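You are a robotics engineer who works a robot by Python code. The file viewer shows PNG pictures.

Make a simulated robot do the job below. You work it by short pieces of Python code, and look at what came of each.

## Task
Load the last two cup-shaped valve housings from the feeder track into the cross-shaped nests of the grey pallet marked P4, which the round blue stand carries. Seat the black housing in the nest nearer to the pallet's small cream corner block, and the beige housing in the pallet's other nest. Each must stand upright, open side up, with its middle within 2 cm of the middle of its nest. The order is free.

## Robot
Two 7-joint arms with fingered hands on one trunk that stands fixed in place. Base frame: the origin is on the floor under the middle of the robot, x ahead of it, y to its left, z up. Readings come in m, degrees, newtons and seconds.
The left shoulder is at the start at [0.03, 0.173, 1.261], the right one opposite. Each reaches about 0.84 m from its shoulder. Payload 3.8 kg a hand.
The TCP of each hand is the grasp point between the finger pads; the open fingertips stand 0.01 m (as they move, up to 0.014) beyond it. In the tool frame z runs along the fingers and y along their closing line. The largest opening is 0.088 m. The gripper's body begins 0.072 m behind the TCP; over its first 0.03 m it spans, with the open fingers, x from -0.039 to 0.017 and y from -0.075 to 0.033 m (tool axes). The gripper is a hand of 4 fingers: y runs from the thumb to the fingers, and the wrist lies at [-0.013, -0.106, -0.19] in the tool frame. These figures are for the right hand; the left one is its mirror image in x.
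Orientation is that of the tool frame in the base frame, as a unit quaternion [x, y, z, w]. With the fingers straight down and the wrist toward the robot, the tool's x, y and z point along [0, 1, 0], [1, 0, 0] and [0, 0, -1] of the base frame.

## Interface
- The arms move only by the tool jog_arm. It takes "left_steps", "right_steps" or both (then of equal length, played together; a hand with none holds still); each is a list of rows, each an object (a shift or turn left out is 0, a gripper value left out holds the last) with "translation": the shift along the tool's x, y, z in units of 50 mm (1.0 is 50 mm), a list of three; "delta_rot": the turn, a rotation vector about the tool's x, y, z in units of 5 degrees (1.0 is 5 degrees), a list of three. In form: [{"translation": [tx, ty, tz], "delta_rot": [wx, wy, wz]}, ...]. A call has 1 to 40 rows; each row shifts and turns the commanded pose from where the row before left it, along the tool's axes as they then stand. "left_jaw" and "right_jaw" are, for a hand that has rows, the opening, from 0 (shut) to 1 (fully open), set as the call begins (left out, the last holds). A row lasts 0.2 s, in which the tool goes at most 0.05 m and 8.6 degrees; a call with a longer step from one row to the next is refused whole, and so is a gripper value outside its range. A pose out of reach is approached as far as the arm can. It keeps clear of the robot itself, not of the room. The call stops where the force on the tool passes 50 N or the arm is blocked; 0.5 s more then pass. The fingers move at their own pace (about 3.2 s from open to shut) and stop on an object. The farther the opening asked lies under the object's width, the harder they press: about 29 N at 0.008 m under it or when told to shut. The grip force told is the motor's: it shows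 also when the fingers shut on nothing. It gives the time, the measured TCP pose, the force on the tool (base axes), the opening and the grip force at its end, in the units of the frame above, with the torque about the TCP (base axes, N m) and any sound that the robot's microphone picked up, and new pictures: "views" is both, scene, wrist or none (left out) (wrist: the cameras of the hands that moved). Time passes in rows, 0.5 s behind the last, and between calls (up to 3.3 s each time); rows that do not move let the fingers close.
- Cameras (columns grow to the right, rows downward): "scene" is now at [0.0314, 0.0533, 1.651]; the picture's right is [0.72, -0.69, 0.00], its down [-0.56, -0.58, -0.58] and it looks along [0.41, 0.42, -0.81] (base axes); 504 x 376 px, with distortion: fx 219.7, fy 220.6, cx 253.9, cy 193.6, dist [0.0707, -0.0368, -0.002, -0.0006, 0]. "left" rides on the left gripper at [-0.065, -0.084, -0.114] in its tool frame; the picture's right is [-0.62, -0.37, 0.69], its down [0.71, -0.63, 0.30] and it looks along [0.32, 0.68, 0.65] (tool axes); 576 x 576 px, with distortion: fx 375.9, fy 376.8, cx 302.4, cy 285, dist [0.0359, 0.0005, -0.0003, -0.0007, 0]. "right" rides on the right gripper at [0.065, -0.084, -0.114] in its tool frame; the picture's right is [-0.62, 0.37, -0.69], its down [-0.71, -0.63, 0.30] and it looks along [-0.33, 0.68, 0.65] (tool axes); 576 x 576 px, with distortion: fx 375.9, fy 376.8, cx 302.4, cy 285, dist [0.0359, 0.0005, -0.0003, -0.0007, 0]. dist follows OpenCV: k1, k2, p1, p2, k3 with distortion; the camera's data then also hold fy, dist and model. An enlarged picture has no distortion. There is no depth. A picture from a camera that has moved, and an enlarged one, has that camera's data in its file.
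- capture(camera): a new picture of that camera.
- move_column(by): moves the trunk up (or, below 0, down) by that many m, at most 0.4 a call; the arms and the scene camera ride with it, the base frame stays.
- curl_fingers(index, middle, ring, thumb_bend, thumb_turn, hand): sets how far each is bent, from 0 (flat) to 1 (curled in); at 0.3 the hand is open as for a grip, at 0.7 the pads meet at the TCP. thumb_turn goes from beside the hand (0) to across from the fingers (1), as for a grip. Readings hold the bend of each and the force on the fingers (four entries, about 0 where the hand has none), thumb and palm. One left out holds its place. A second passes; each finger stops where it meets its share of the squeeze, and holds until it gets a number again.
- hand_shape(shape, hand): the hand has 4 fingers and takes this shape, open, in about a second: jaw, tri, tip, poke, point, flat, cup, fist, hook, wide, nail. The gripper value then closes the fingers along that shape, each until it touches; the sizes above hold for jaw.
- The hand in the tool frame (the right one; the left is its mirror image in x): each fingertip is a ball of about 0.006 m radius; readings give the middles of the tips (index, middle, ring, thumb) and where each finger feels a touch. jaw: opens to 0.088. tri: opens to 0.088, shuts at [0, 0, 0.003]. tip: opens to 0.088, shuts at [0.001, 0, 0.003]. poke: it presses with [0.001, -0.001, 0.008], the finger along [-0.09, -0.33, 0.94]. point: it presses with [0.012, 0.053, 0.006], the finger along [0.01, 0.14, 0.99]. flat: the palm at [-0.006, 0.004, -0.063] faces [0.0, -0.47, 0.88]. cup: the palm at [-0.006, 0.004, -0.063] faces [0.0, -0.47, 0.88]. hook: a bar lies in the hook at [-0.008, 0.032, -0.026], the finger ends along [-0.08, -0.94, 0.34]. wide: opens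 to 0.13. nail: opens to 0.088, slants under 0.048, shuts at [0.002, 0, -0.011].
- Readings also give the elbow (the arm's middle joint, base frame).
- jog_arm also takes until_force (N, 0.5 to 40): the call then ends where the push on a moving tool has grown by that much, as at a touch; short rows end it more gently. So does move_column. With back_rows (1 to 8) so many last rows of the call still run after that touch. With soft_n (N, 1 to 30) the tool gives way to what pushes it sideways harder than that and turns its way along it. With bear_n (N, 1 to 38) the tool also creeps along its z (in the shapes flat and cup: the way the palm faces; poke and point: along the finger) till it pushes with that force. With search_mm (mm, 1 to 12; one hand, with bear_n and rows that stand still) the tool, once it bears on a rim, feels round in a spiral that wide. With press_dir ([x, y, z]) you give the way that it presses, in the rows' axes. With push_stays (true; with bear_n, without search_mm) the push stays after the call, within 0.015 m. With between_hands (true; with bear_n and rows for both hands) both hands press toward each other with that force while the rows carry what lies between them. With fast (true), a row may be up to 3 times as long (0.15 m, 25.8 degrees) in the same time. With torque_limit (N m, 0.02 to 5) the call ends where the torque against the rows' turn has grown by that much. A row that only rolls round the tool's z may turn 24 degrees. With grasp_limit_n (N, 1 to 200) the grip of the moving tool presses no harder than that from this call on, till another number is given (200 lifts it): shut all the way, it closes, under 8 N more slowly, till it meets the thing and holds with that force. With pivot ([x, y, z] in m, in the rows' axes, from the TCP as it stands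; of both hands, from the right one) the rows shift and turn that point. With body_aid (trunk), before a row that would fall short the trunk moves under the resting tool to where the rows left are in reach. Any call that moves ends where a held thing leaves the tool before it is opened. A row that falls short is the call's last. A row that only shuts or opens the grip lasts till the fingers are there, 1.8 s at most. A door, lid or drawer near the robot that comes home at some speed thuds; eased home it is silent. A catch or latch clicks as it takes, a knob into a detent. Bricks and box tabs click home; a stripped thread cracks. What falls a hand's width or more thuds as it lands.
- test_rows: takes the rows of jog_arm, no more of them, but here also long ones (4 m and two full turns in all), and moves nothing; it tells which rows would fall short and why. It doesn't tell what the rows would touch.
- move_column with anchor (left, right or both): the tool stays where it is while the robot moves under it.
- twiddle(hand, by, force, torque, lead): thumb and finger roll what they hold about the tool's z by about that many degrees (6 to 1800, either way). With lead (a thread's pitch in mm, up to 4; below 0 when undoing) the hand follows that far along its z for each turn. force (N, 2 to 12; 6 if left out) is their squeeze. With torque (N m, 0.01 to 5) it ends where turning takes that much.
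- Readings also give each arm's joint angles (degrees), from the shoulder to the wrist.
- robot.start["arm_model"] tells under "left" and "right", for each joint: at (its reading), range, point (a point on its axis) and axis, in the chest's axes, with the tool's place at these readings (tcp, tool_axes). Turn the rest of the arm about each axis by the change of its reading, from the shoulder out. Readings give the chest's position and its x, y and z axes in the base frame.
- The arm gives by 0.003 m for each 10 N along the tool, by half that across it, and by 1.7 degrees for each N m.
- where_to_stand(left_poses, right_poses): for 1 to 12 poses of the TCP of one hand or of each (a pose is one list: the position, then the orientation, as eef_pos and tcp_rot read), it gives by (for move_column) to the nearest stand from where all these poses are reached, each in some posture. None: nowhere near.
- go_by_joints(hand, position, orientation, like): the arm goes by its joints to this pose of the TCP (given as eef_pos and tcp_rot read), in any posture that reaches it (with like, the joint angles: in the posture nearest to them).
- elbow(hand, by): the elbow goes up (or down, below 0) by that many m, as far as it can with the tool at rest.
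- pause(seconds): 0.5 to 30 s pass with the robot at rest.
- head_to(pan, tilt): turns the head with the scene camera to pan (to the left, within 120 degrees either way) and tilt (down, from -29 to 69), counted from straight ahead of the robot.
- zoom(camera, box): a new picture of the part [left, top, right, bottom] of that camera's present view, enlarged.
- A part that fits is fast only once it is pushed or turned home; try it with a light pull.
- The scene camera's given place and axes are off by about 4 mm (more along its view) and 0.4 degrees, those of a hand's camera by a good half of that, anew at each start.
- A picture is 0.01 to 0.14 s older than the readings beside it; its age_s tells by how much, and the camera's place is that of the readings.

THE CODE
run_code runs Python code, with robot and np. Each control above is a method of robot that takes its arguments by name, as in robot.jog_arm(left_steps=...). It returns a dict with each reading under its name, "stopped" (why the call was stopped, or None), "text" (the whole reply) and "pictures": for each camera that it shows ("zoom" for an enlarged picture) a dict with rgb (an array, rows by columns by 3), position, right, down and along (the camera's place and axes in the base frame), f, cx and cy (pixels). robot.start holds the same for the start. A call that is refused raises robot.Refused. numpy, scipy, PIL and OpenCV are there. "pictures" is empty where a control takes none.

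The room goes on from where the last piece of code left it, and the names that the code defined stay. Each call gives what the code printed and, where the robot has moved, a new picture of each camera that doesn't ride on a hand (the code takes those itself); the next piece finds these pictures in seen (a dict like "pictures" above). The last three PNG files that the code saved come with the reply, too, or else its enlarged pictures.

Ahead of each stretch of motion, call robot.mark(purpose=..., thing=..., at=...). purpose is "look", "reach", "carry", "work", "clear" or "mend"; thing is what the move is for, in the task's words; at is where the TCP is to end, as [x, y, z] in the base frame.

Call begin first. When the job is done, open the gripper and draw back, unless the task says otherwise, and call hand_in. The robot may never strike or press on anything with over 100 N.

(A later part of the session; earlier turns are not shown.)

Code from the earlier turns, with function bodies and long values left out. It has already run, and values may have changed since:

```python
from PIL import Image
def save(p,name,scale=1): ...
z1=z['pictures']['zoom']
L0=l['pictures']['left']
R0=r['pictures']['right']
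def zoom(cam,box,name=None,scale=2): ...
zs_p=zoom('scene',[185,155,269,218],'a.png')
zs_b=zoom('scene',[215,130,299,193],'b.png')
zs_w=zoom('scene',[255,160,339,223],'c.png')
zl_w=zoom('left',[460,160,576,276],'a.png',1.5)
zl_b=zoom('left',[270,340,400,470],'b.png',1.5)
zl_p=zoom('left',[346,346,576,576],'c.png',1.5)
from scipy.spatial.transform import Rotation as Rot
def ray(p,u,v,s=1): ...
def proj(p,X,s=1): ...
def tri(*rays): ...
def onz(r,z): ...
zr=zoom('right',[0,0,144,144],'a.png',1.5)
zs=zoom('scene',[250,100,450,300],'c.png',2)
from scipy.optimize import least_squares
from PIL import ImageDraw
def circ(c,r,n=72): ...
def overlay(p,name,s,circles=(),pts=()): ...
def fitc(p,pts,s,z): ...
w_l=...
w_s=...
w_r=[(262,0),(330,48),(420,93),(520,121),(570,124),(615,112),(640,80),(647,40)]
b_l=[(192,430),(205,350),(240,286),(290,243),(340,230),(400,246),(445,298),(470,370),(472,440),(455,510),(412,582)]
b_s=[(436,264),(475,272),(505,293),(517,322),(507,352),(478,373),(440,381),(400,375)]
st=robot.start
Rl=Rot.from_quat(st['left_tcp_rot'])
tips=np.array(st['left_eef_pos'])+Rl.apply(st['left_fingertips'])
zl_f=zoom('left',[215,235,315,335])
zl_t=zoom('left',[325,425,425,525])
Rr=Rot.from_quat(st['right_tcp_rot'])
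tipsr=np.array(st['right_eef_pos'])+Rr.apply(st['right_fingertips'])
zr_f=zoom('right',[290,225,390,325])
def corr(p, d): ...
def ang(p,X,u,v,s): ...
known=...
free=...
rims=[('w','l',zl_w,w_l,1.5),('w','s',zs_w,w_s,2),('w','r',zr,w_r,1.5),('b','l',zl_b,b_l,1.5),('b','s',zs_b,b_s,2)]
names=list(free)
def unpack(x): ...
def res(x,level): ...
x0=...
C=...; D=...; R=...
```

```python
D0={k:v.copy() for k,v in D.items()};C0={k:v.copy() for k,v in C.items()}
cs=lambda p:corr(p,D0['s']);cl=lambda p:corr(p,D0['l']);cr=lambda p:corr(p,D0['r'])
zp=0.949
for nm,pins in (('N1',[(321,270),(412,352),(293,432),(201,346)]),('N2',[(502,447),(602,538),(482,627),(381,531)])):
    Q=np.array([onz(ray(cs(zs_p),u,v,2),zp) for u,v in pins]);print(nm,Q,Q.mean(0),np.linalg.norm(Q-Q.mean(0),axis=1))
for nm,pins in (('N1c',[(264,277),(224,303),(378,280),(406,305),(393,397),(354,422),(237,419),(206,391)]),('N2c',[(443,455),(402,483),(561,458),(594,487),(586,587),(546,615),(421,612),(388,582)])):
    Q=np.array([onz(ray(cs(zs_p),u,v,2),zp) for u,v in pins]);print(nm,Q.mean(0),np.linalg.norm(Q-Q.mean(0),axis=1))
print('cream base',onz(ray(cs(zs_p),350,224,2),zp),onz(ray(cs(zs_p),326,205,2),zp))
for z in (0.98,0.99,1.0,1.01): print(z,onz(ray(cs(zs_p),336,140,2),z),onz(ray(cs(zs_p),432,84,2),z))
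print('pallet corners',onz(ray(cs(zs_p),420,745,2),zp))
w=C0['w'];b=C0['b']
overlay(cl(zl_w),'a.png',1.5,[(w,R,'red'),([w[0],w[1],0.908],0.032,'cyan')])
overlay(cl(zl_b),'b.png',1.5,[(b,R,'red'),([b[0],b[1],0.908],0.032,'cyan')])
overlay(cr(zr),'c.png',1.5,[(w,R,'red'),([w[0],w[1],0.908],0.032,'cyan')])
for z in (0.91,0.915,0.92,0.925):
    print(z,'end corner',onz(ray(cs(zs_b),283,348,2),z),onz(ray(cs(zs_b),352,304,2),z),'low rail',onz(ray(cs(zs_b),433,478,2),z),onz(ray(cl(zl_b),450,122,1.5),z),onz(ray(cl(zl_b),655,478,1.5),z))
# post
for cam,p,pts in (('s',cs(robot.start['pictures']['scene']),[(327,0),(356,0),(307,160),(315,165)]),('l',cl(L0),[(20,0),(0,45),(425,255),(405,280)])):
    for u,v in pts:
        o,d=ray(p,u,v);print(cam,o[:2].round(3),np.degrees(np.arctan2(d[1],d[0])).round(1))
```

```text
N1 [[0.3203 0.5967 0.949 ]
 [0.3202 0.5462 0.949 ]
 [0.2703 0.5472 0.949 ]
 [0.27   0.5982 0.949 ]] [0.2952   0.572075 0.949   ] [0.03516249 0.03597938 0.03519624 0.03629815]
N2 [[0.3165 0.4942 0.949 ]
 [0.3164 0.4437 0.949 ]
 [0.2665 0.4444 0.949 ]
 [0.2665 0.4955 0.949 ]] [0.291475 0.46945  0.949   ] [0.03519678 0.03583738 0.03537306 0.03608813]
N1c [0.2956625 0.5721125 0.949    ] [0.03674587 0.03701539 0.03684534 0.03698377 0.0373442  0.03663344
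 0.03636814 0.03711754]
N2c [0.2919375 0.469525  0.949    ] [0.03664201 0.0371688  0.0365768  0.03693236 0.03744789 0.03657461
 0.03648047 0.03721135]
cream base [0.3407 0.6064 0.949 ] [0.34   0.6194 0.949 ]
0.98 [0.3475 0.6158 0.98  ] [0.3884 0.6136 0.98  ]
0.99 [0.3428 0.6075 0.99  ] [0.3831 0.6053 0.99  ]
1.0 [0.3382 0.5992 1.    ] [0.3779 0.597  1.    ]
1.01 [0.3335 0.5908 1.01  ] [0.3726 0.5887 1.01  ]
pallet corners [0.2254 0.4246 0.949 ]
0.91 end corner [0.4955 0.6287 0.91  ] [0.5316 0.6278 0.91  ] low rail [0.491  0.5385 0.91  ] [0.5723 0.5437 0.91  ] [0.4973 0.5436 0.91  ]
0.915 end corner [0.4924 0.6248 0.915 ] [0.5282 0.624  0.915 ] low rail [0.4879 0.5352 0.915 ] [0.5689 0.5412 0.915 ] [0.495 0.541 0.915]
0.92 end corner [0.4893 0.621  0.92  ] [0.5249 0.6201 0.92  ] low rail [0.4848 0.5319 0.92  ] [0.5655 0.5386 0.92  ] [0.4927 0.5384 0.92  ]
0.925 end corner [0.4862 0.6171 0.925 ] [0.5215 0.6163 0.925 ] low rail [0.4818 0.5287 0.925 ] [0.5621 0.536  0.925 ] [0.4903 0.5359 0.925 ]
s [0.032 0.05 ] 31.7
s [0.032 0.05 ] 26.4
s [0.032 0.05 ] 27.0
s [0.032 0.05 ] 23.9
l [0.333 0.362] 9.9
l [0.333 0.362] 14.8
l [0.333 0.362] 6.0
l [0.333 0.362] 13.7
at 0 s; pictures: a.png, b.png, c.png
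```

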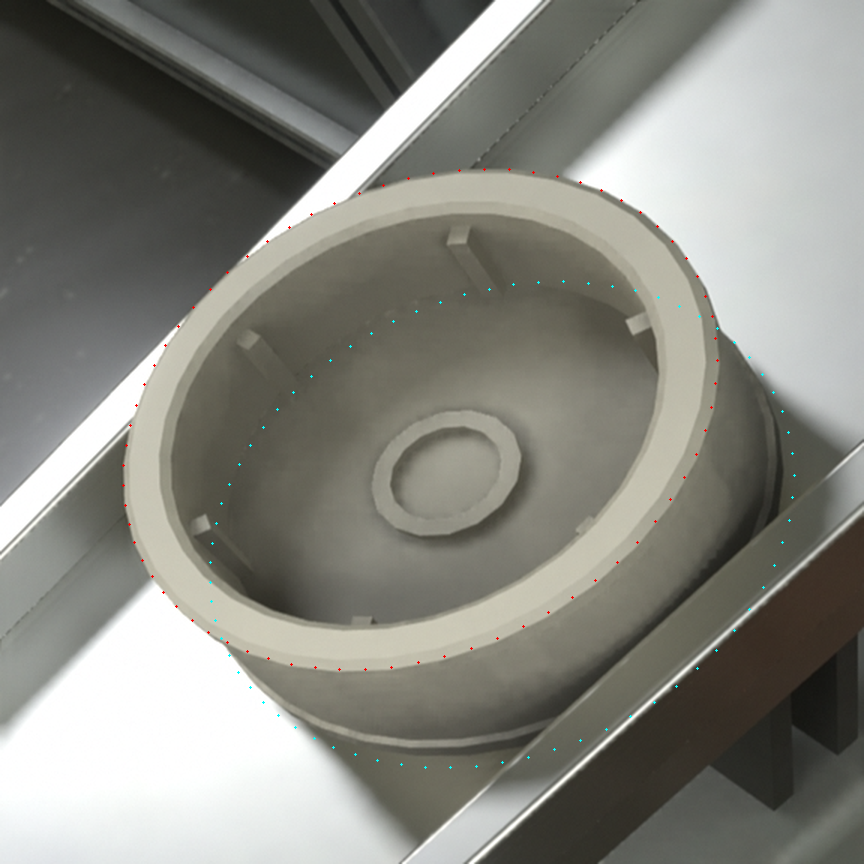

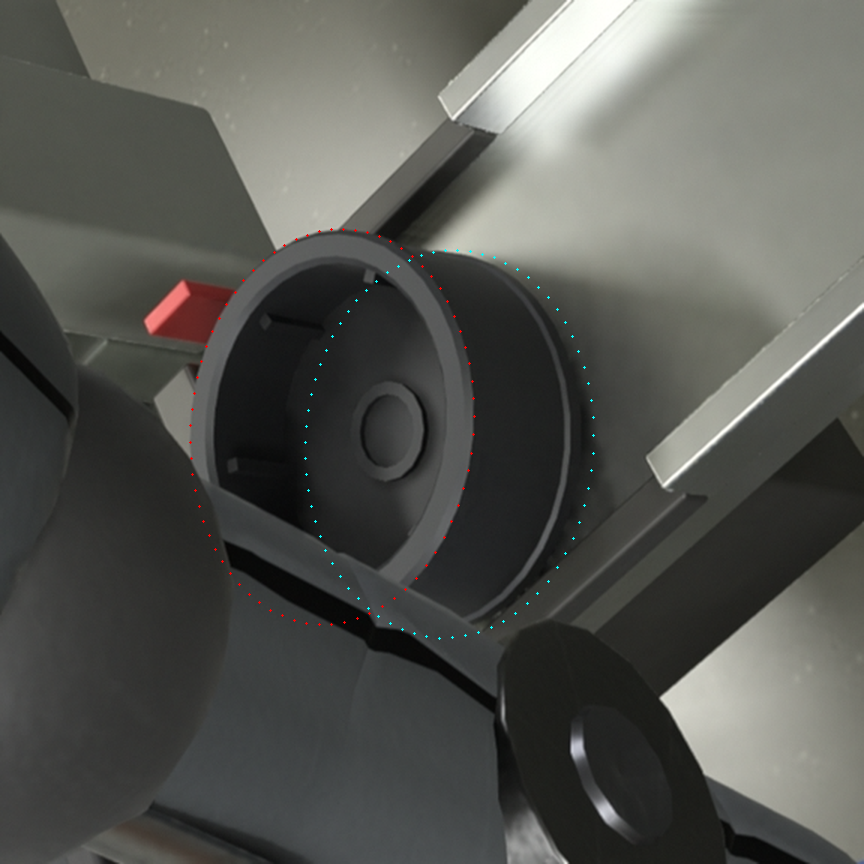

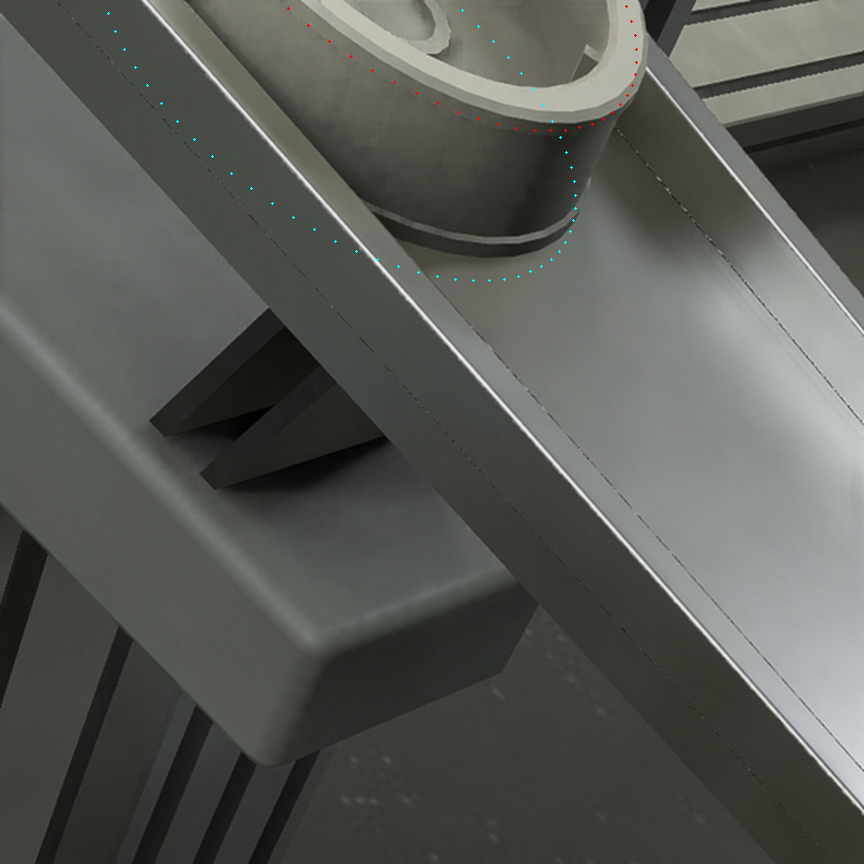

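```python
from scipy.spatial.transform import Slerp
from scipy.interpolate import make_interp_spline
Rdown=Rot.from_matrix(np.array([[0,1,0],[1,0,0],[0,0,-1.]]).T)
def Ryaw(a): return Rot.from_euler('z',a,degrees=True)*Rdown
last=robot.start
def pose(): return np.array(last['left_eef_pos']),Rot.from_quat(last['left_tcp_rot'])
def bez(cp,t):
    cp=[np.array(c,float) for c in cp]
    while len(cp)>1: cp=[(1-t)*a+t*b for a,b in zip(cp[:-1],cp[1:])]
    return cp[0]
def plan(cps,R1,step=0.03,rstep=6,start=None,rspan=(0,1),nmin=2):
    p0,R0=start or pose()
    cp=[p0]+list(cps);T=np.linspace(0,1,300);Q=np.array([bez(cp,t) for t in T])
    S=np.r_[0,np.cumsum(np.linalg.norm(np.diff(Q,axis=0),axis=1))]
    a=np.degrees((R0.inv()*R1).magnitude())
    n=int(max(nmin,np.ceil(1.5*S[-1]/step),np.ceil(1.5*a/rstep/(rspan[1]-rspan[0]))))
    sl=Slerp([0,1],Rot.concatenate([R0,R1]));rows=[];pp,RR=p0,R0;path=[]
    for i in range(1,n+1):
        u=i/n;e=3*u*u-2*u**3
        p=bez(cp,np.interp(e*S[-1],S,T));Rn=sl(np.clip((e-rspan[0])/(rspan[1]-rspan[0]),0,1))
        rows.append({'translation':(RR.inv().apply(p-pp)/0.05).tolist(),'delta_rot':(np.degrees((RR.inv()*Rn).as_rotvec())/5).tolist()})
        pp,RR=p,Rn;path.append(p)
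    return rows,np.array(path)
def show(r):
    for k in ('stopped','t','left_eef_pos','left_tcp_rot','left_contact_force','left_moment','left_opening','left_grip_force','left_finger forces','left_fingertips','left_joint angles','left_elbow','chest position'): print(k,r.get(k))
def jog(rows,**kw):
    global last
    last=robot.jog_arm(left_steps=rows,**kw);return last
def tcp_for(c,yaw,z,off=(0.0045,0)):
    p=np.array([c[0],c[1],z])-Ryaw(yaw).apply([off[0],off[1],0]);return p
N1=np.array([0.2955,0.5721]);N2=np.array([0.2917,0.4695])
seq=[(tcp_for(b,0,0.99),0),(tcp_for(b,0,0.935),0),(tcp_for(b,0,1.04),0),(tcp_for(N1,-25,1.03),-25),(tcp_for(N1,-25,0.973),-25),(tcp_for(N1,-25,1.04),-25),(tcp_for(w,-90,1.0),-90),(tcp_for(w,-90,0.933),-90),(tcp_for(w,-90,1.02),-90),(tcp_for(N2,-90,1.02),-90),(tcp_for(N2,-90,0.971),-90)]
pp,RR=pose();rows=[]
for p,y in seq:
    Rn=Ryaw(y);rows.append({'translation':(RR.inv().apply(p-pp)/0.05).tolist(),'delta_rot':(np.degrees((RR.inv()*Rn).as_rotvec())/5).tolist()});pp,RR=p,Rn
print(robot.test_rows(left_steps=rows)['text'])
print('hinge',tri(ray(cs(zs),572,263,2),ray(cr(R0),103,288)))
```

```text
every row is in reach
left fingertips at the last pose, as now bent (base frame): [[0.28, 0.42, 0.969], [0.294, 0.419, 0.968], [0.308, 0.419, 0.971], [0.285, 0.519, 0.97]]
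hinge (array([0.0071, 0.0791, 1.669 ]), [0.0329, 0.0329])
at 0 s; pictures: scene
```

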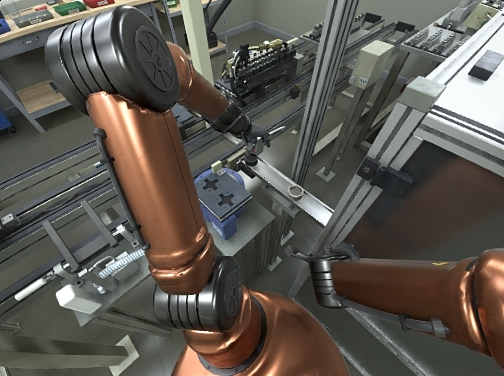

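```python
S0=robot.start['pictures']['scene']
def bear(r): return r[0][:2],r[1][:2]/np.linalg.norm(r[1][:2])
def inter(a,b):
    t=np.linalg.solve(np.c_[a[1],-b[1]],b[0]-a[0]);return (a[0]+t[0]*a[1]).round(3)
print('cream post',inter(bear(ray(cs(S0),196,40)),bear(ray(cl(L0),120,530))))
print('tube end',tri(ray(cs(z1),307,43),ray(cl(L0),248,318)))
print('grey box',tri(ray(cs(zs_b),580,252,2),ray(cl(zl_b),275,250,1.5)), inter(bear(ray(cs(zs_b),580,252,2)),bear(ray(cl(zl_b),208,109,1.5))))
for z in (0.88,0.9,0.92,0.94): print(z,onz(ray(cs(zs_b),178,375,2),z),onz(ray(cl(L0),312,517),z),onz(ray(cl(zl_b),208,109,1.5),z))
zoom('scene',[150,20,350,170],'a.png',2);
```

```text
cream post [0.601 0.981]
tube end (array([1.3817, 1.0704, 0.3696]), [0.0171, 0.0171])
grey box (array([0.3977, 0.4028, 1.1809]), [0.0138, 0.0138]) [0.675 0.638]
0.88 [0.4733 0.67   0.88  ] [0.4644 0.6923 0.88  ] [0.639  0.6084 0.88  ]
0.9 [0.4619 0.6541 0.9   ] [0.4575 0.6749 0.9   ] [0.6229 0.5955 0.9   ]
0.92 [0.4506 0.6382 0.92  ] [0.4506 0.6575 0.92  ] [0.6068 0.5825 0.92  ]
0.94 [0.4392 0.6222 0.94  ] [0.4437 0.6402 0.94  ] [0.5907 0.5696 0.94  ]
at 0 s; pictures: a.png
```

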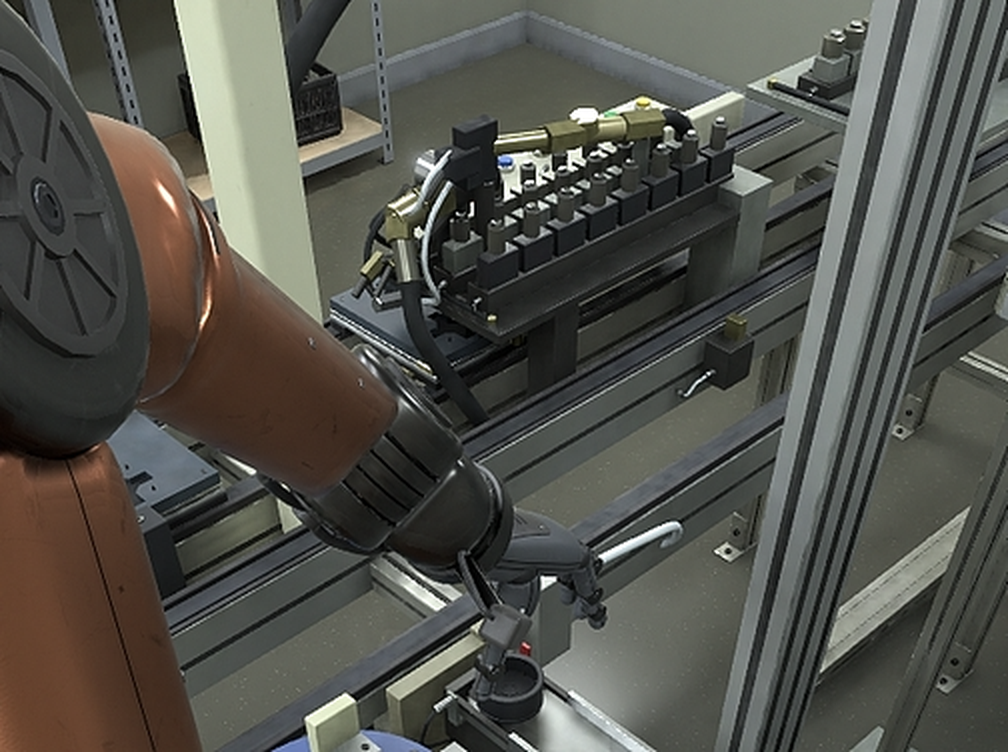

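```python
g=tcp_for(b,0,0.935)
robot.mark(purpose='reach',thing='black housing',at=g.tolist())
h=g+[0,0,0.06]
rows,path=plan([h+[0,0,0.08],h],Ryaw(0),step=0.035)
print(len(rows))
r=jog(rows,left_jaw=1.0,views='wrist');show(r)
L1=r['pictures']['left'];overlay(cl(L1),'a.png',1.5,[(b,R,'red')])
def zoom_at(cam,ref,X,half):
    u,v=proj(ref,X);H,W=ref['rgb'].shape[:2]
    u=np.clip(u,half,W-half);v=np.clip(v,half,H-half)
    return zoom(cam,[int(u-half),int(v-half),int(u+half),int(v+half)])
zl1=zoom_at('left',cl(L1),b,110);overlay(cl(zl1),'b.png',1.5,[(b,R,'red')])
```

```text
11
stopped None
t 3.3
left_eef_pos [0.5271, 0.5711, 0.9944]
left_tcp_rot [0.707, 0.707, 0.0, 0.0]
left_contact_force [-0.3, -0.4, -0.6]
left_moment [0.0, 0.01, 0.0]
left_opening 0.0876
left_grip_force 0.0
left_finger forces [0.0, 0.0, 0.1, 0.0, 0.1, 0.1]
left_fingertips [[-0.005, 0.0489, 0.0012], [0.009, 0.0496, 0.0032], [0.0226, 0.05, -0.0005], [0.0, -0.0492, 0.0012]]
left_joint angles [45.3, 54.2, -2.4, 60.1, 33.0, 30.5, -76.3]
left_elbow [0.2277, 0.4211, 1.3416]
chest position [0.0018, 0.0003, 1.26]
at 3 s; pictures: scene, a.png, b.png
```

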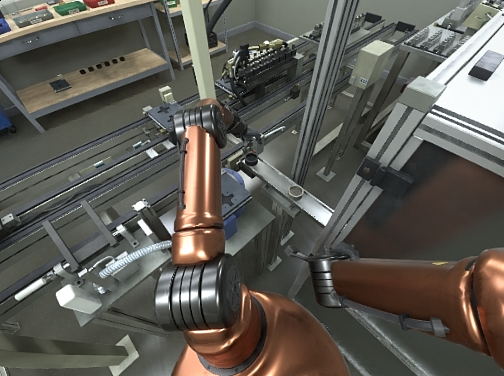

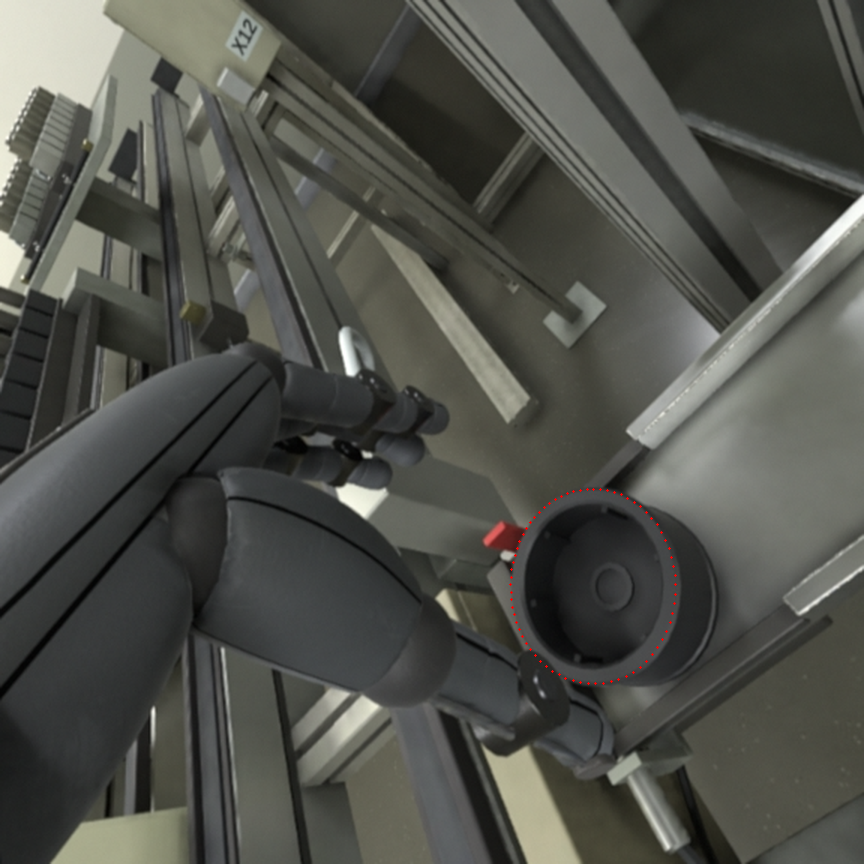

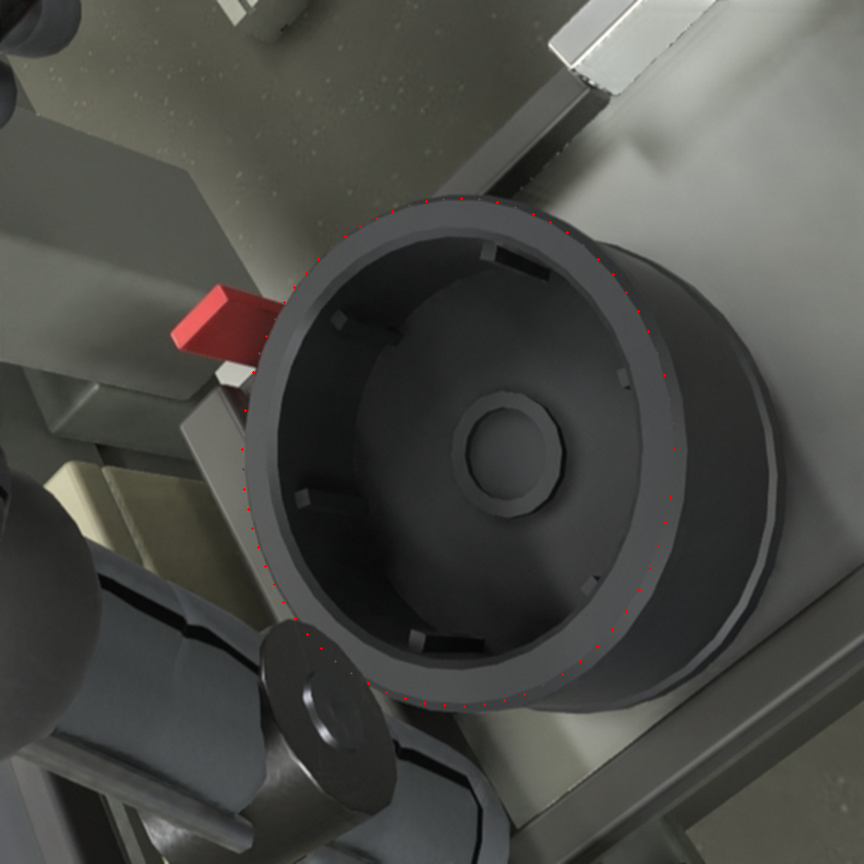

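```python
print('ring',tri(ray(cl(zl1),507,454,1.5),ray(cl(zl_b),389,431,1.5),ray(cs(zs_b),436,351,2)))
print('red',tri(ray(cl(zl1),171,335,1.5),ray(cl(zl_b),145,321,1.5)),tri(ray(cl(zl1),220,285,1.5),ray(cl(zl_b),184,280,1.5)))
print('rail far',tri(ray(cl(zl1),548,45,1.5),ray(cl(zl_b),439,96,1.5)))
print('end wall corner',tri(ray(cl(zl1),180,427,1.5),ray(cl(zl_b),154,400,1.5)))
print('rail near',tri(ray(cl(L1),783,598,1.5),ray(cl(zl_b),647,458,1.5)))
print('low rail far',tri(ray(cl(zl1),563,68,1.5),ray(cl(zl_b),449,120,1.5)))
print('low rail near',tri(ray(cl(L1),800,617,1.5),ray(cl(zl_b),664,488,1.5)),tri(ray(cl(L1),832,619,1.5),ray(cl(zl_b),707,496,1.5)))
b_l1=[(246,450),(262,350),(318,260),(390,210),(460,195),(540,213),(620,275),(670,365),(687,460),(668,565),(615,650),(530,704),(450,712),(370,688),(285,608),(255,540)]
for z in (0.936,0.9385,0.941,0.943): print(z,fitc(cl(zl1),b_l1,1.5,z),fitc(cl(zl_b),b_l,1.5,z),fitc(cs(zs_b),b_s,2,z))
print('sensor',tri(ray(cl(L1),680,848,1.5),ray(cs(zs_b),262,397,2)))
```

```text
ring (array([0.527 , 0.5746, 0.9257]), [0.0002, 0.0, 0.0001])
red (array([0.5757, 0.6089, 0.9298]), [0.0, 0.0]) (array([0.5747, 0.5961, 0.9313]), [0.0, 0.0])
rail far (array([0.5666, 0.5347, 0.9263]), [0.0, 0.0])
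end wall corner (array([0.5675, 0.62  , 0.922 ]), [0.0, 0.0])
rail near (array([0.4926, 0.5344, 0.9268]), [0.0001, 0.0001])
low rail far (array([0.5618, 0.5353, 0.9264]), [0.0002, 0.0002])
low rail near (array([0.4868, 0.5343, 0.9274]), [0.0004, 0.0004]) (array([0.4821, 0.529 , 0.9265]), [0.0, 0.0])
0.936 (array([0.5296, 0.5774, 0.0322]), 0.0004) (array([0.5306, 0.5783, 0.0313]), 0.0002) (array([0.5308, 0.5786, 0.0312]), 0.0003)
0.9385 (array([0.5284, 0.5764, 0.0318]), 0.0004) (array([0.5291, 0.5767, 0.0311]), 0.0003) (array([0.5291, 0.5767, 0.0311]), 0.0003)
0.941 (array([0.5272, 0.5753, 0.0313]), 0.0004) (array([0.5276, 0.575 , 0.0309]), 0.0002) (array([0.5273, 0.5749, 0.031 ]), 0.0003)
0.943 (array([0.5262, 0.5745, 0.0309]), 0.0004) (array([0.5264, 0.5737, 0.0306]), 0.0002) (array([0.526 , 0.5734, 0.0309]), 0.0003)
sensor (array([0.4604, 0.5995, 0.93  ]), [0.0001, 0.0001])
at 3 s; pictures: none, as the robot has not moved
```

```python
zl1s=zoom('left',[380,456,500,576],'a.png',1.5)
zs_b2=zoom('scene',[220,140,276,182],'b.png',2)
```

```text
at 3 s; pictures: a.png, b.png
```

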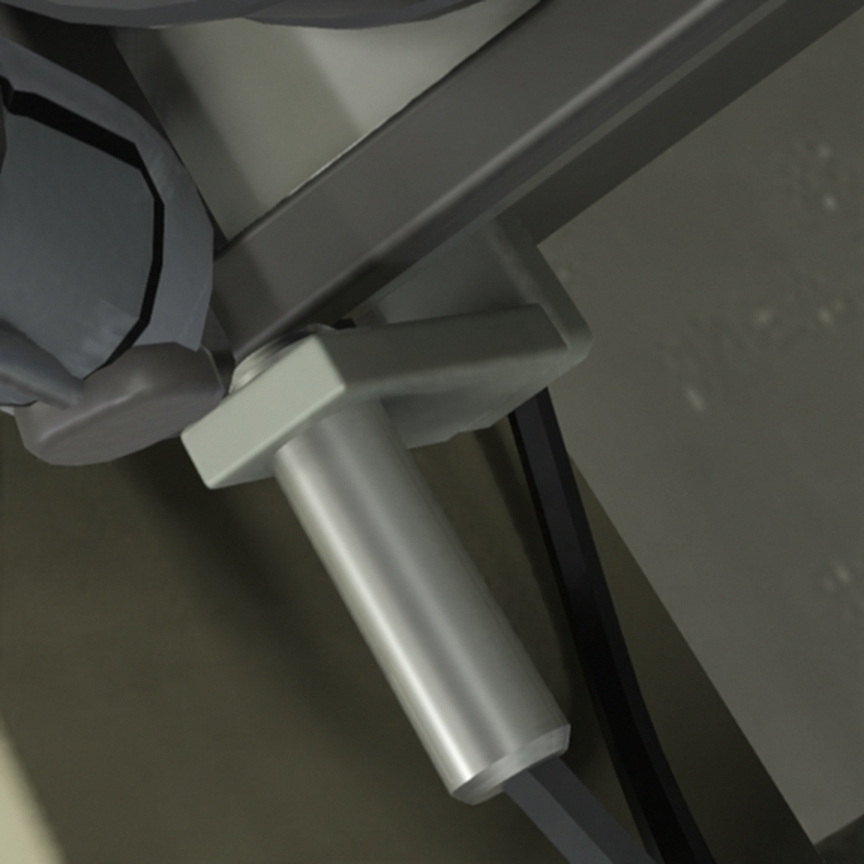

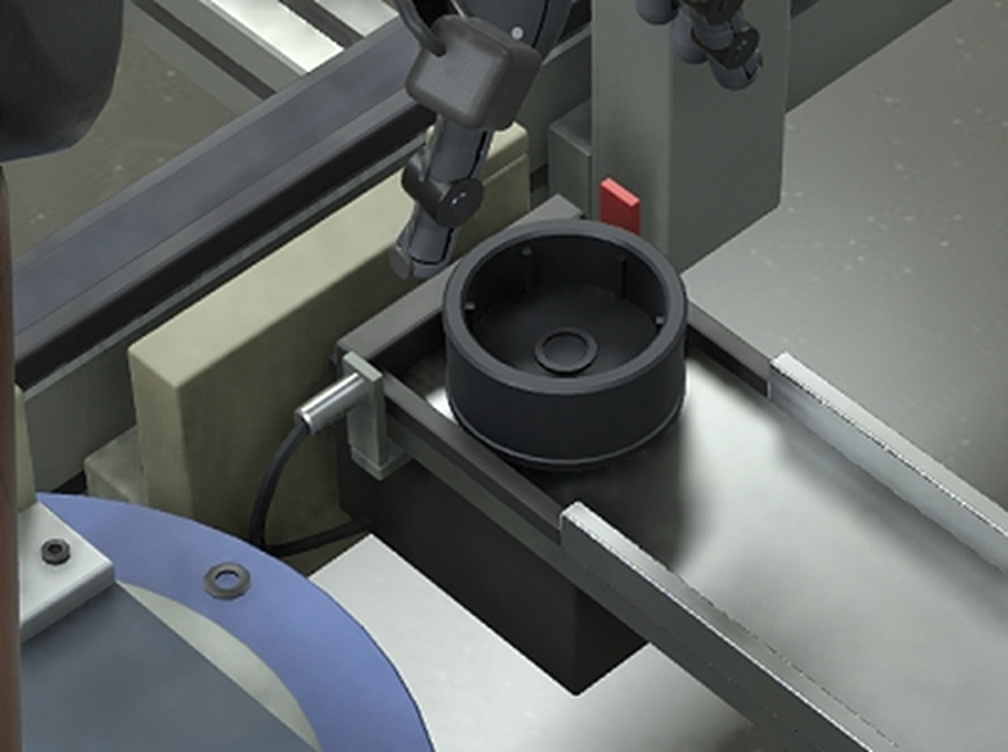

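```python
print(tri(ray(cl(zl1s),345,388,1.5),ray(cs(zs_b2),374,380,2)),tri(ray(cl(zl1s),316,336,1.5),ray(cs(zs_b2),383,374,2)))
print('red',tri(ray(cl(zl1),220,285,1.5),ray(cs(zs_b2),640,201,2)))
for z in (0.916,0.919,0.922,0.925):
    print(z,'inner edge low rail',onz(ray(cl(zl1s),540,3,1.5),z),onz(ray(cl(zl1s),230,245,1.5),z),onz(ray(cs(zs_b2),403,378,2),z),onz(ray(cs(zs_b2),450,420,2),z),onz(ray(cl(zl_b),620,507,1.5),z))
```

```text
(array([0.4798, 0.595 , 0.9329]), [0.0002, 0.0002]) (array([0.4829, 0.595 , 0.9329]), [0.0002, 0.0002])
red (array([0.5754, 0.5966, 0.9302]), [0.0, 0.0])
0.916 inner edge low rail [0.4938 0.5772 0.916 ] [0.4937 0.606  0.916 ] [0.4962 0.6028 0.916 ] [0.4949 0.5836 0.916 ] [0.4949 0.5485 0.916 ]
0.919 inner edge low rail [0.4931 0.576  0.919 ] [0.4929 0.6045 0.919 ] [0.4943 0.6006 0.919 ] [0.493  0.5814 0.919 ] [0.4935 0.5469 0.919 ]
0.922 inner edge low rail [0.4923 0.5749 0.922 ] [0.4922 0.6029 0.922 ] [0.4924 0.5984 0.922 ] [0.4912 0.5792 0.922 ] [0.492  0.5452 0.922 ]
0.925 inner edge low rail [0.4916 0.5738 0.925 ] [0.4915 0.6013 0.925 ] [0.4906 0.5961 0.925 ] [0.4893 0.5771 0.925 ] [0.4906 0.5436 0.925 ]
at 3 s; pictures: none, as the robot has not moved
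```

```python
p,Rc=pose();print('cam in tool',Rc.inv().apply(L1['position']-p))
b=np.array([0.5272,0.5751,0.9415]);R=0.031
g=tcp_for(b,-12,0.9375)
robot.mark(purpose='reach',thing='black housing',at=g.tolist())
rows,path=plan([g+[0,0,0.03],g],Ryaw(-12),step=0.015,rspan=(0,0.7))
r=jog(rows,until_force=6,views='wrist');show(r);print(g)
L2=r['pictures']['left'];overlay(cl(L2),'a.png',1.5,[(b,R,'red')])
p,Rc=pose();print('cam in tool',Rc.inv().apply(L2['position']-p))
zoom('scene',[215,130,299,193],'b.png');
```

```text
cam in tool [-0.0628 -0.0837 -0.1143]
stopped None
t 6.0
left_eef_pos [0.527, 0.5716, 0.9368]
left_tcp_rot [0.776, 0.631, -0.002, -0.001]
left_contact_force [-1.1, 0.7, -0.3]
left_moment [0.0, 0.0, 0.01]
left_opening 0.0876
left_grip_force 0.0
left_finger forces [0.0, 0.1, 0.0, 0.0, 0.0, 0.1]
left_fingertips [[-0.005, 0.0489, 0.0012], [0.009, 0.0496, 0.0032], [0.0226, 0.05, -0.0005], [0.0, -0.0492, 0.0012]]
left_joint angles [49.0, 66.3, 0.9, 44.6, 29.9, 40.7, -85.2]
left_elbow [0.2313, 0.4253, 1.2735]
chest position [0.0019, 0.0004, 1.26]
[0.5262644  0.57069834 0.9375    ]
cam in tool [-0.06393207 -0.08372678 -0.11564228]
at 6 s; pictures: scene, a.png, b.png
```

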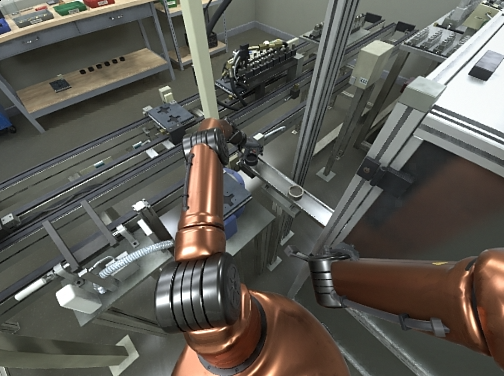

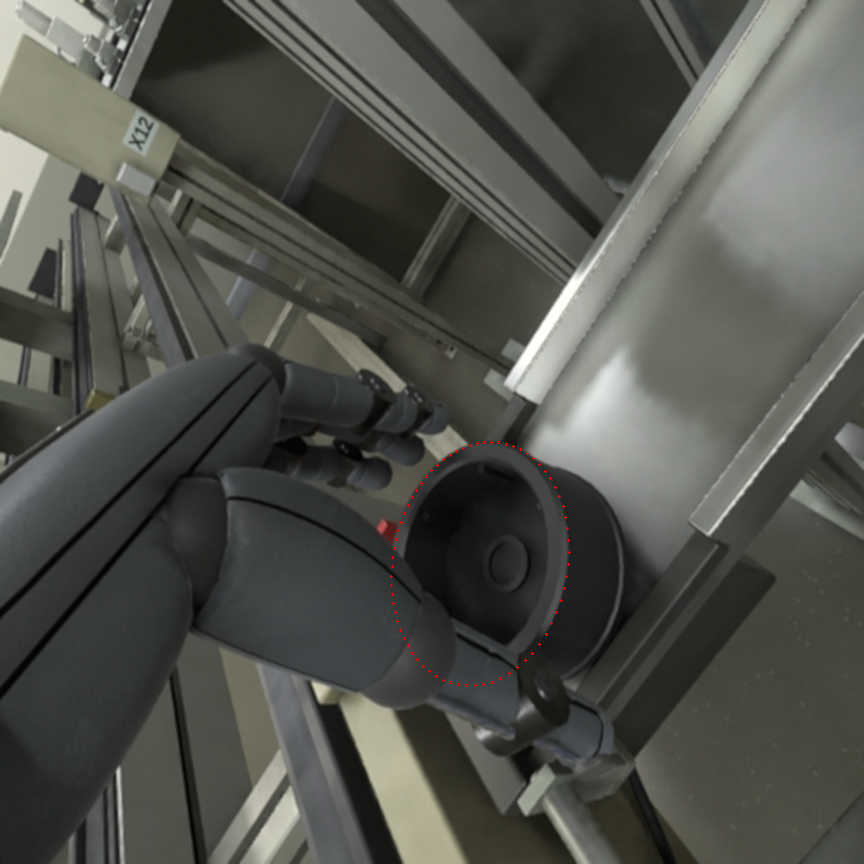

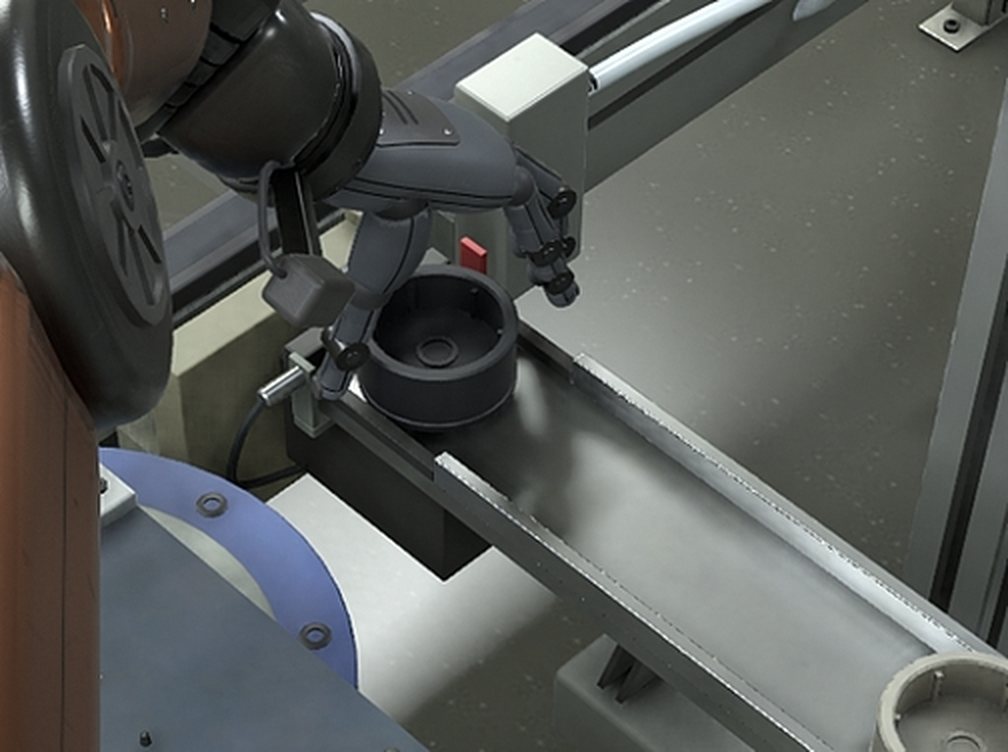

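```python
r=jog([{}],left_jaw=0.0,grasp_limit_n=12,views='wrist');show(r);print(r['text'])
L3=r['pictures']['left'];overlay(cl(L3),'a.png',1.5,[(b,R,'red')])
zoom('scene',[215,130,299,193],'b.png');
```

```text
stopped None
t 7.9
left_eef_pos [0.5271, 0.5717, 0.9373]
left_tcp_rot [0.776, 0.631, -0.002, 0.0]
left_contact_force [0.5, 0.3, 0.7]
left_moment [0.01, 0.02, -0.03]
left_opening 0.055
left_grip_force 12.1
left_finger forces [6.3, 3.8, 0.1, 0.1, 10.2, 0.0]
left_fingertips [[-0.0051, 0.0342, 0.0037], [0.0094, 0.033, 0.0027], [0.0228, 0.0292, -0.0002], [-0.0001, -0.0325, 0.0031]]
left_joint angles [49.0, 66.3, 0.9, 44.7, 29.9, 40.7, -85.2]
left_elbow [0.2313, 0.4253, 1.2735]
chest position [0.0018, 0.0003, 1.26]
t: 7.9
left_eef_pos: [0.5271, 0.5717, 0.9373]
left_tcp_rot: [0.776, 0.631, -0.002, 0.0]
left_contact_force: [0.5, 0.3, 0.7]
left_mean force: [-0.16, 0.13, 0.12]
left_moment: [0.01, 0.02, -0.03]
left_opening: 0.055
left_grip_force: 12.1
left_shape: jaw
left_bend: [0.45, 0.45, 0.5, 0.45, 0.99]
left_finger forces: [6.3, 3.8, 0.1, 0.1, 10.2, 0.0]
left_fingertips: [[-0.0051, 0.0342, 0.0037], [0.0094, 0.033, 0.0027], [0.0228, 0.0292, -0.0002], [-0.0001, -0.0325, 0.0031]]
left_touch: [[-0.0057, 0.0297, 0.0042], [0.0084, 0.0278, 0.0027], -, [0.0, -0.0299, 0.003]]
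left_joint angles: [49.0, 66.3, 0.9, 44.7, 29.9, 40.7, -85.2]
left_elbow: [0.2313, 0.4253, 1.2735]
right_eef_pos: [0.2937, 0.0457, 1.1109]
right_tcp_rot: [0.707, 0.707, -0.001, 0.001]
right_contact_force: [0.5, -0.6, -0.2]
right_mean force: [0.0, -0.14, 0.05]
right_moment: [0.03, 0.03, 0.01]
right_opening: 0.0879
right_grip_force: 0.0
right_shape: jaw
right_bend: [0.3, 0.3, 0.3, 0.3, 0.97]
right_finger forces: [0.0, 0.0, 0.1, 0.0, 0.1, 0.1]
right_fingertips: [[0.0046, 0.0494, 0.0017], [-0.0092, 0.0501, 0.0035], [-0.0235, 0.0501, 0.0004], [0.0001, -0.0509, 0.0007]]
right_joint angles: [-52.0, 30.8, 1.1, 143.2, -95.7, 41.0, 139.6]
right_elbow: [0.1503, -0.1157, 1.5579]
left joints allow a turn about the tool's z of: [10.0, -120.0]
trunk travel left (down, up): [-0.268, 0.322]
chest position: [0.0018, 0.0003, 1.26]
chest axes: [[1.0, 0.0, -0.0002], [0.0, 1.0, -0.0002], [0.0002, 0.0002, 1.0]]
head pan, tilt: [46.1, 54.2]
at 8 s; pictures: scene, a.png, b.png
```

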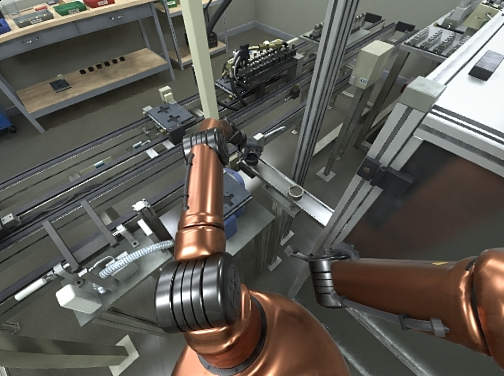

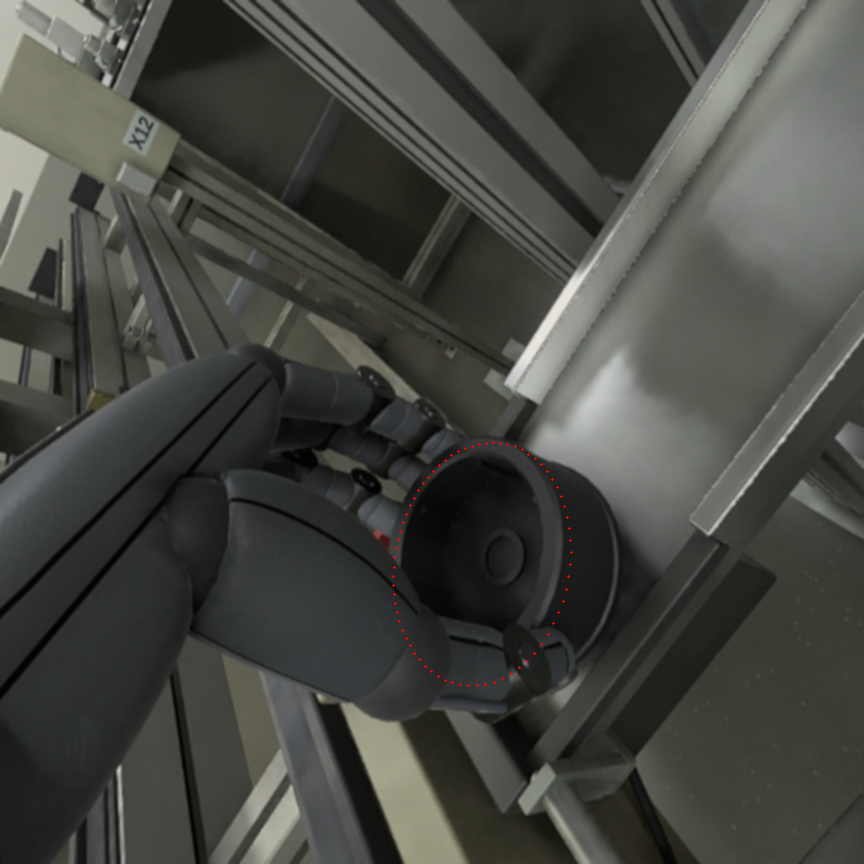

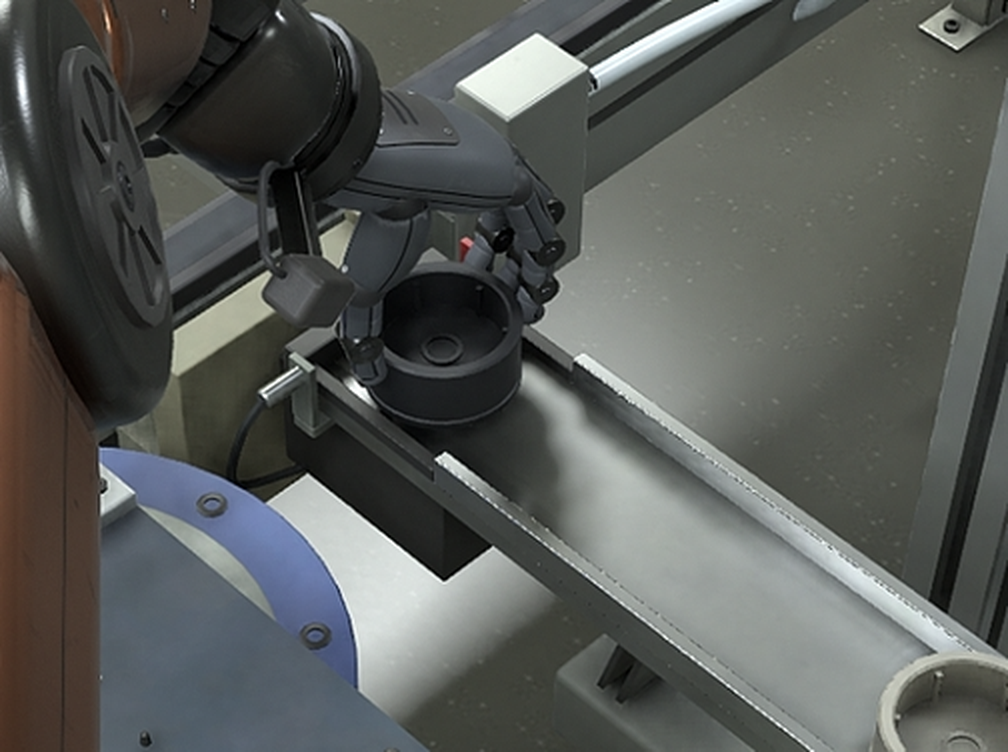

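```python
zz=zoom('scene',[80,150,240,270],'a.png',2)
zl3=zoom_at('left',cl(L3),b,125);overlay(cl(zl3),'b.png',1.5)
pose3=pose()
for z in (0.85,0.9,0.95,1.0): print(z,onz(ray(cs(seen['scene']),143,205),z),onz(ray(cs(seen['scene']),160,238),z),onz(ray(cs(seen['scene']),82,200),z))
```

```text
0.85 [0.0539 0.7532 0.85  ] [0.0266 0.5675 0.85  ] [-0.1175  0.9534  0.85  ]
0.9 [0.0525 0.7097 0.9   ] [0.0269 0.5355 0.9   ] [-0.1083  0.8976  0.9   ]
0.95 [0.0512 0.6662 0.95  ] [0.0273 0.5035 0.95  ] [-0.099   0.8417  0.95  ]
1.0 [0.0498 0.6228 1.    ] [0.0276 0.4716 1.    ] [-0.0898  0.7859  1.    ]
at 8 s; pictures: a.png, b.png
```

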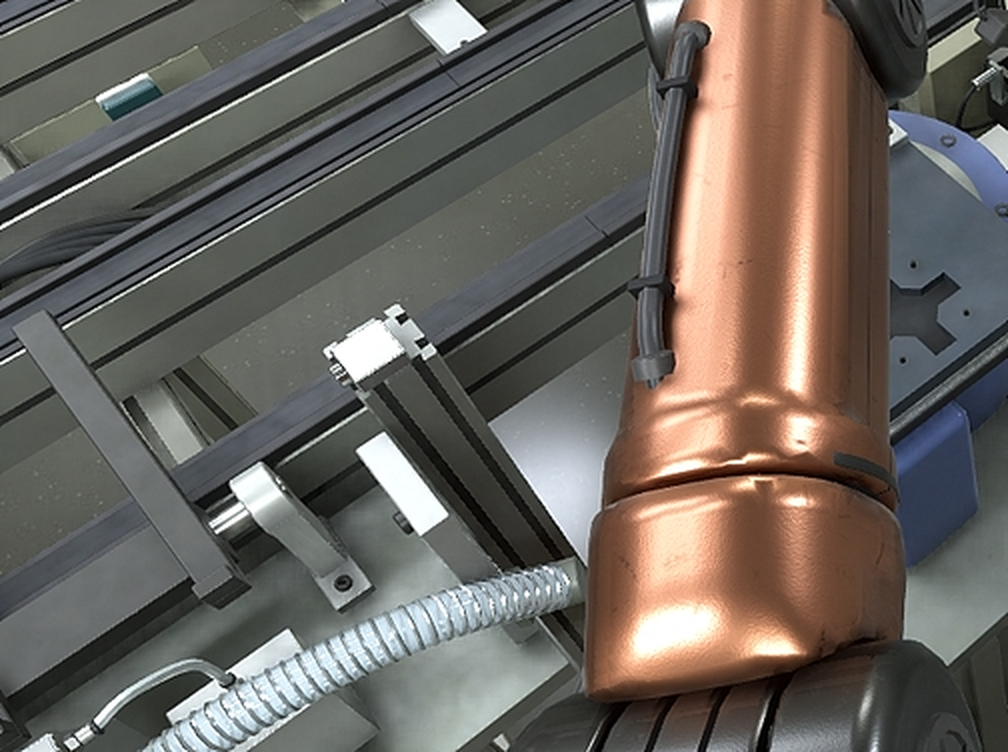

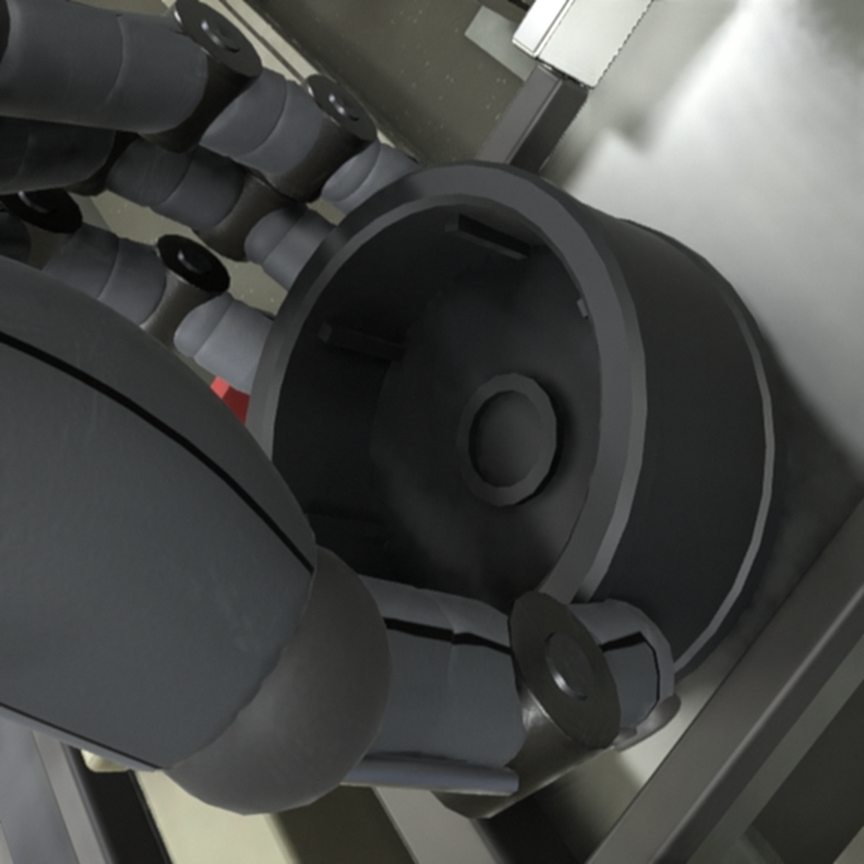

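```python
b_l3=[(250,400),(272,325),(335,228),(410,172),(480,160),(540,178),(600,235),(635,310),(648,410),(635,500),(595,590)]
print(fitc(cl(zl3),b_l3,1.5,0.9405),onz(ray(cl(zl3),507,439,1.5),0.9257))
cb=onz(ray(cl(zl3),507,439,1.5),0.9257)
off=pose3[1].inv().apply(cb-pose3[0]);print(off)
N1=np.array([0.2945,0.5705])
tg=tcp_for(N1,-30,0.975,off)
robot.mark(purpose='carry',thing='black housing',at=tg.tolist())
p,_=pose();h=tg.copy();h[2]=1.012
rows,path=plan([p+[0,0,0.10],p+[0,-0.01,0.15],h+[0.03,-0.02,0.07],h],Ryaw(-30),step=0.03,rspan=(0.15,0.9))
print(path.round(3))
r=jog(rows,views='wrist');show(r)
L4=r['pictures']['left']
pins1=np.array([[0.3203,0.5967],[0.3202,0.5462],[0.2703,0.5472],[0.27,0.5982]])+[-0.001,-0.0015]
overlay(cl(L4),'a.png',1.5,pts=[[*q,0.951] for q in pins1]+[[*N1,0.951]])
```

```text
(array([0.5314, 0.5758, 0.0318]), 0.0002) [0.5303 0.575  0.9257]
[0.00391923 0.00248897 0.01158165]
[[0.527 0.572 0.94 ]
 [0.527 0.572 0.949]
 [0.527 0.571 0.963]
 [0.526 0.571 0.98 ]
 [0.522 0.57  1.002]
 [0.513 0.568 1.024]
 [0.496 0.565 1.043]
 [0.472 0.563 1.056]
 [0.444 0.561 1.063]
 [0.416 0.559 1.064]
 [0.388 0.559 1.062]
 [0.362 0.559 1.058]
 [0.339 0.56  1.051]
 [0.32  0.561 1.042]
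 [0.305 0.563 1.031]
 [0.296 0.566 1.022]
 [0.292 0.568 1.015]
 [0.29  0.568 1.012]]
stopped None
t 12.0
left_eef_pos [0.2902, 0.5688, 1.0125]
left_tcp_rot [0.866, 0.5, 0.002, -0.002]
left_contact_force [-0.6, 0.4, -1.1]
left_moment [0.01, -0.03, -0.01]
left_opening 0.0534
left_grip_force 12.0
left_finger forces [7.2, 3.7, 0.2, 0.0, 11.2, 0.0]
left_fingertips [[-0.0045, 0.0341, 0.0025], [0.0094, 0.033, 0.0027], [0.0225, 0.0279, -0.0007], [-0.0007, -0.0322, 0.0034]]
left_joint angles [73.6, 35.8, 6.9, 88.6, 34.2, 49.0, -125.5]
left_elbow [0.0938, 0.448, 1.414]
chest position [0.0017, 0.0004, 1.2597]
at 12 s; pictures: scene, a.png
```

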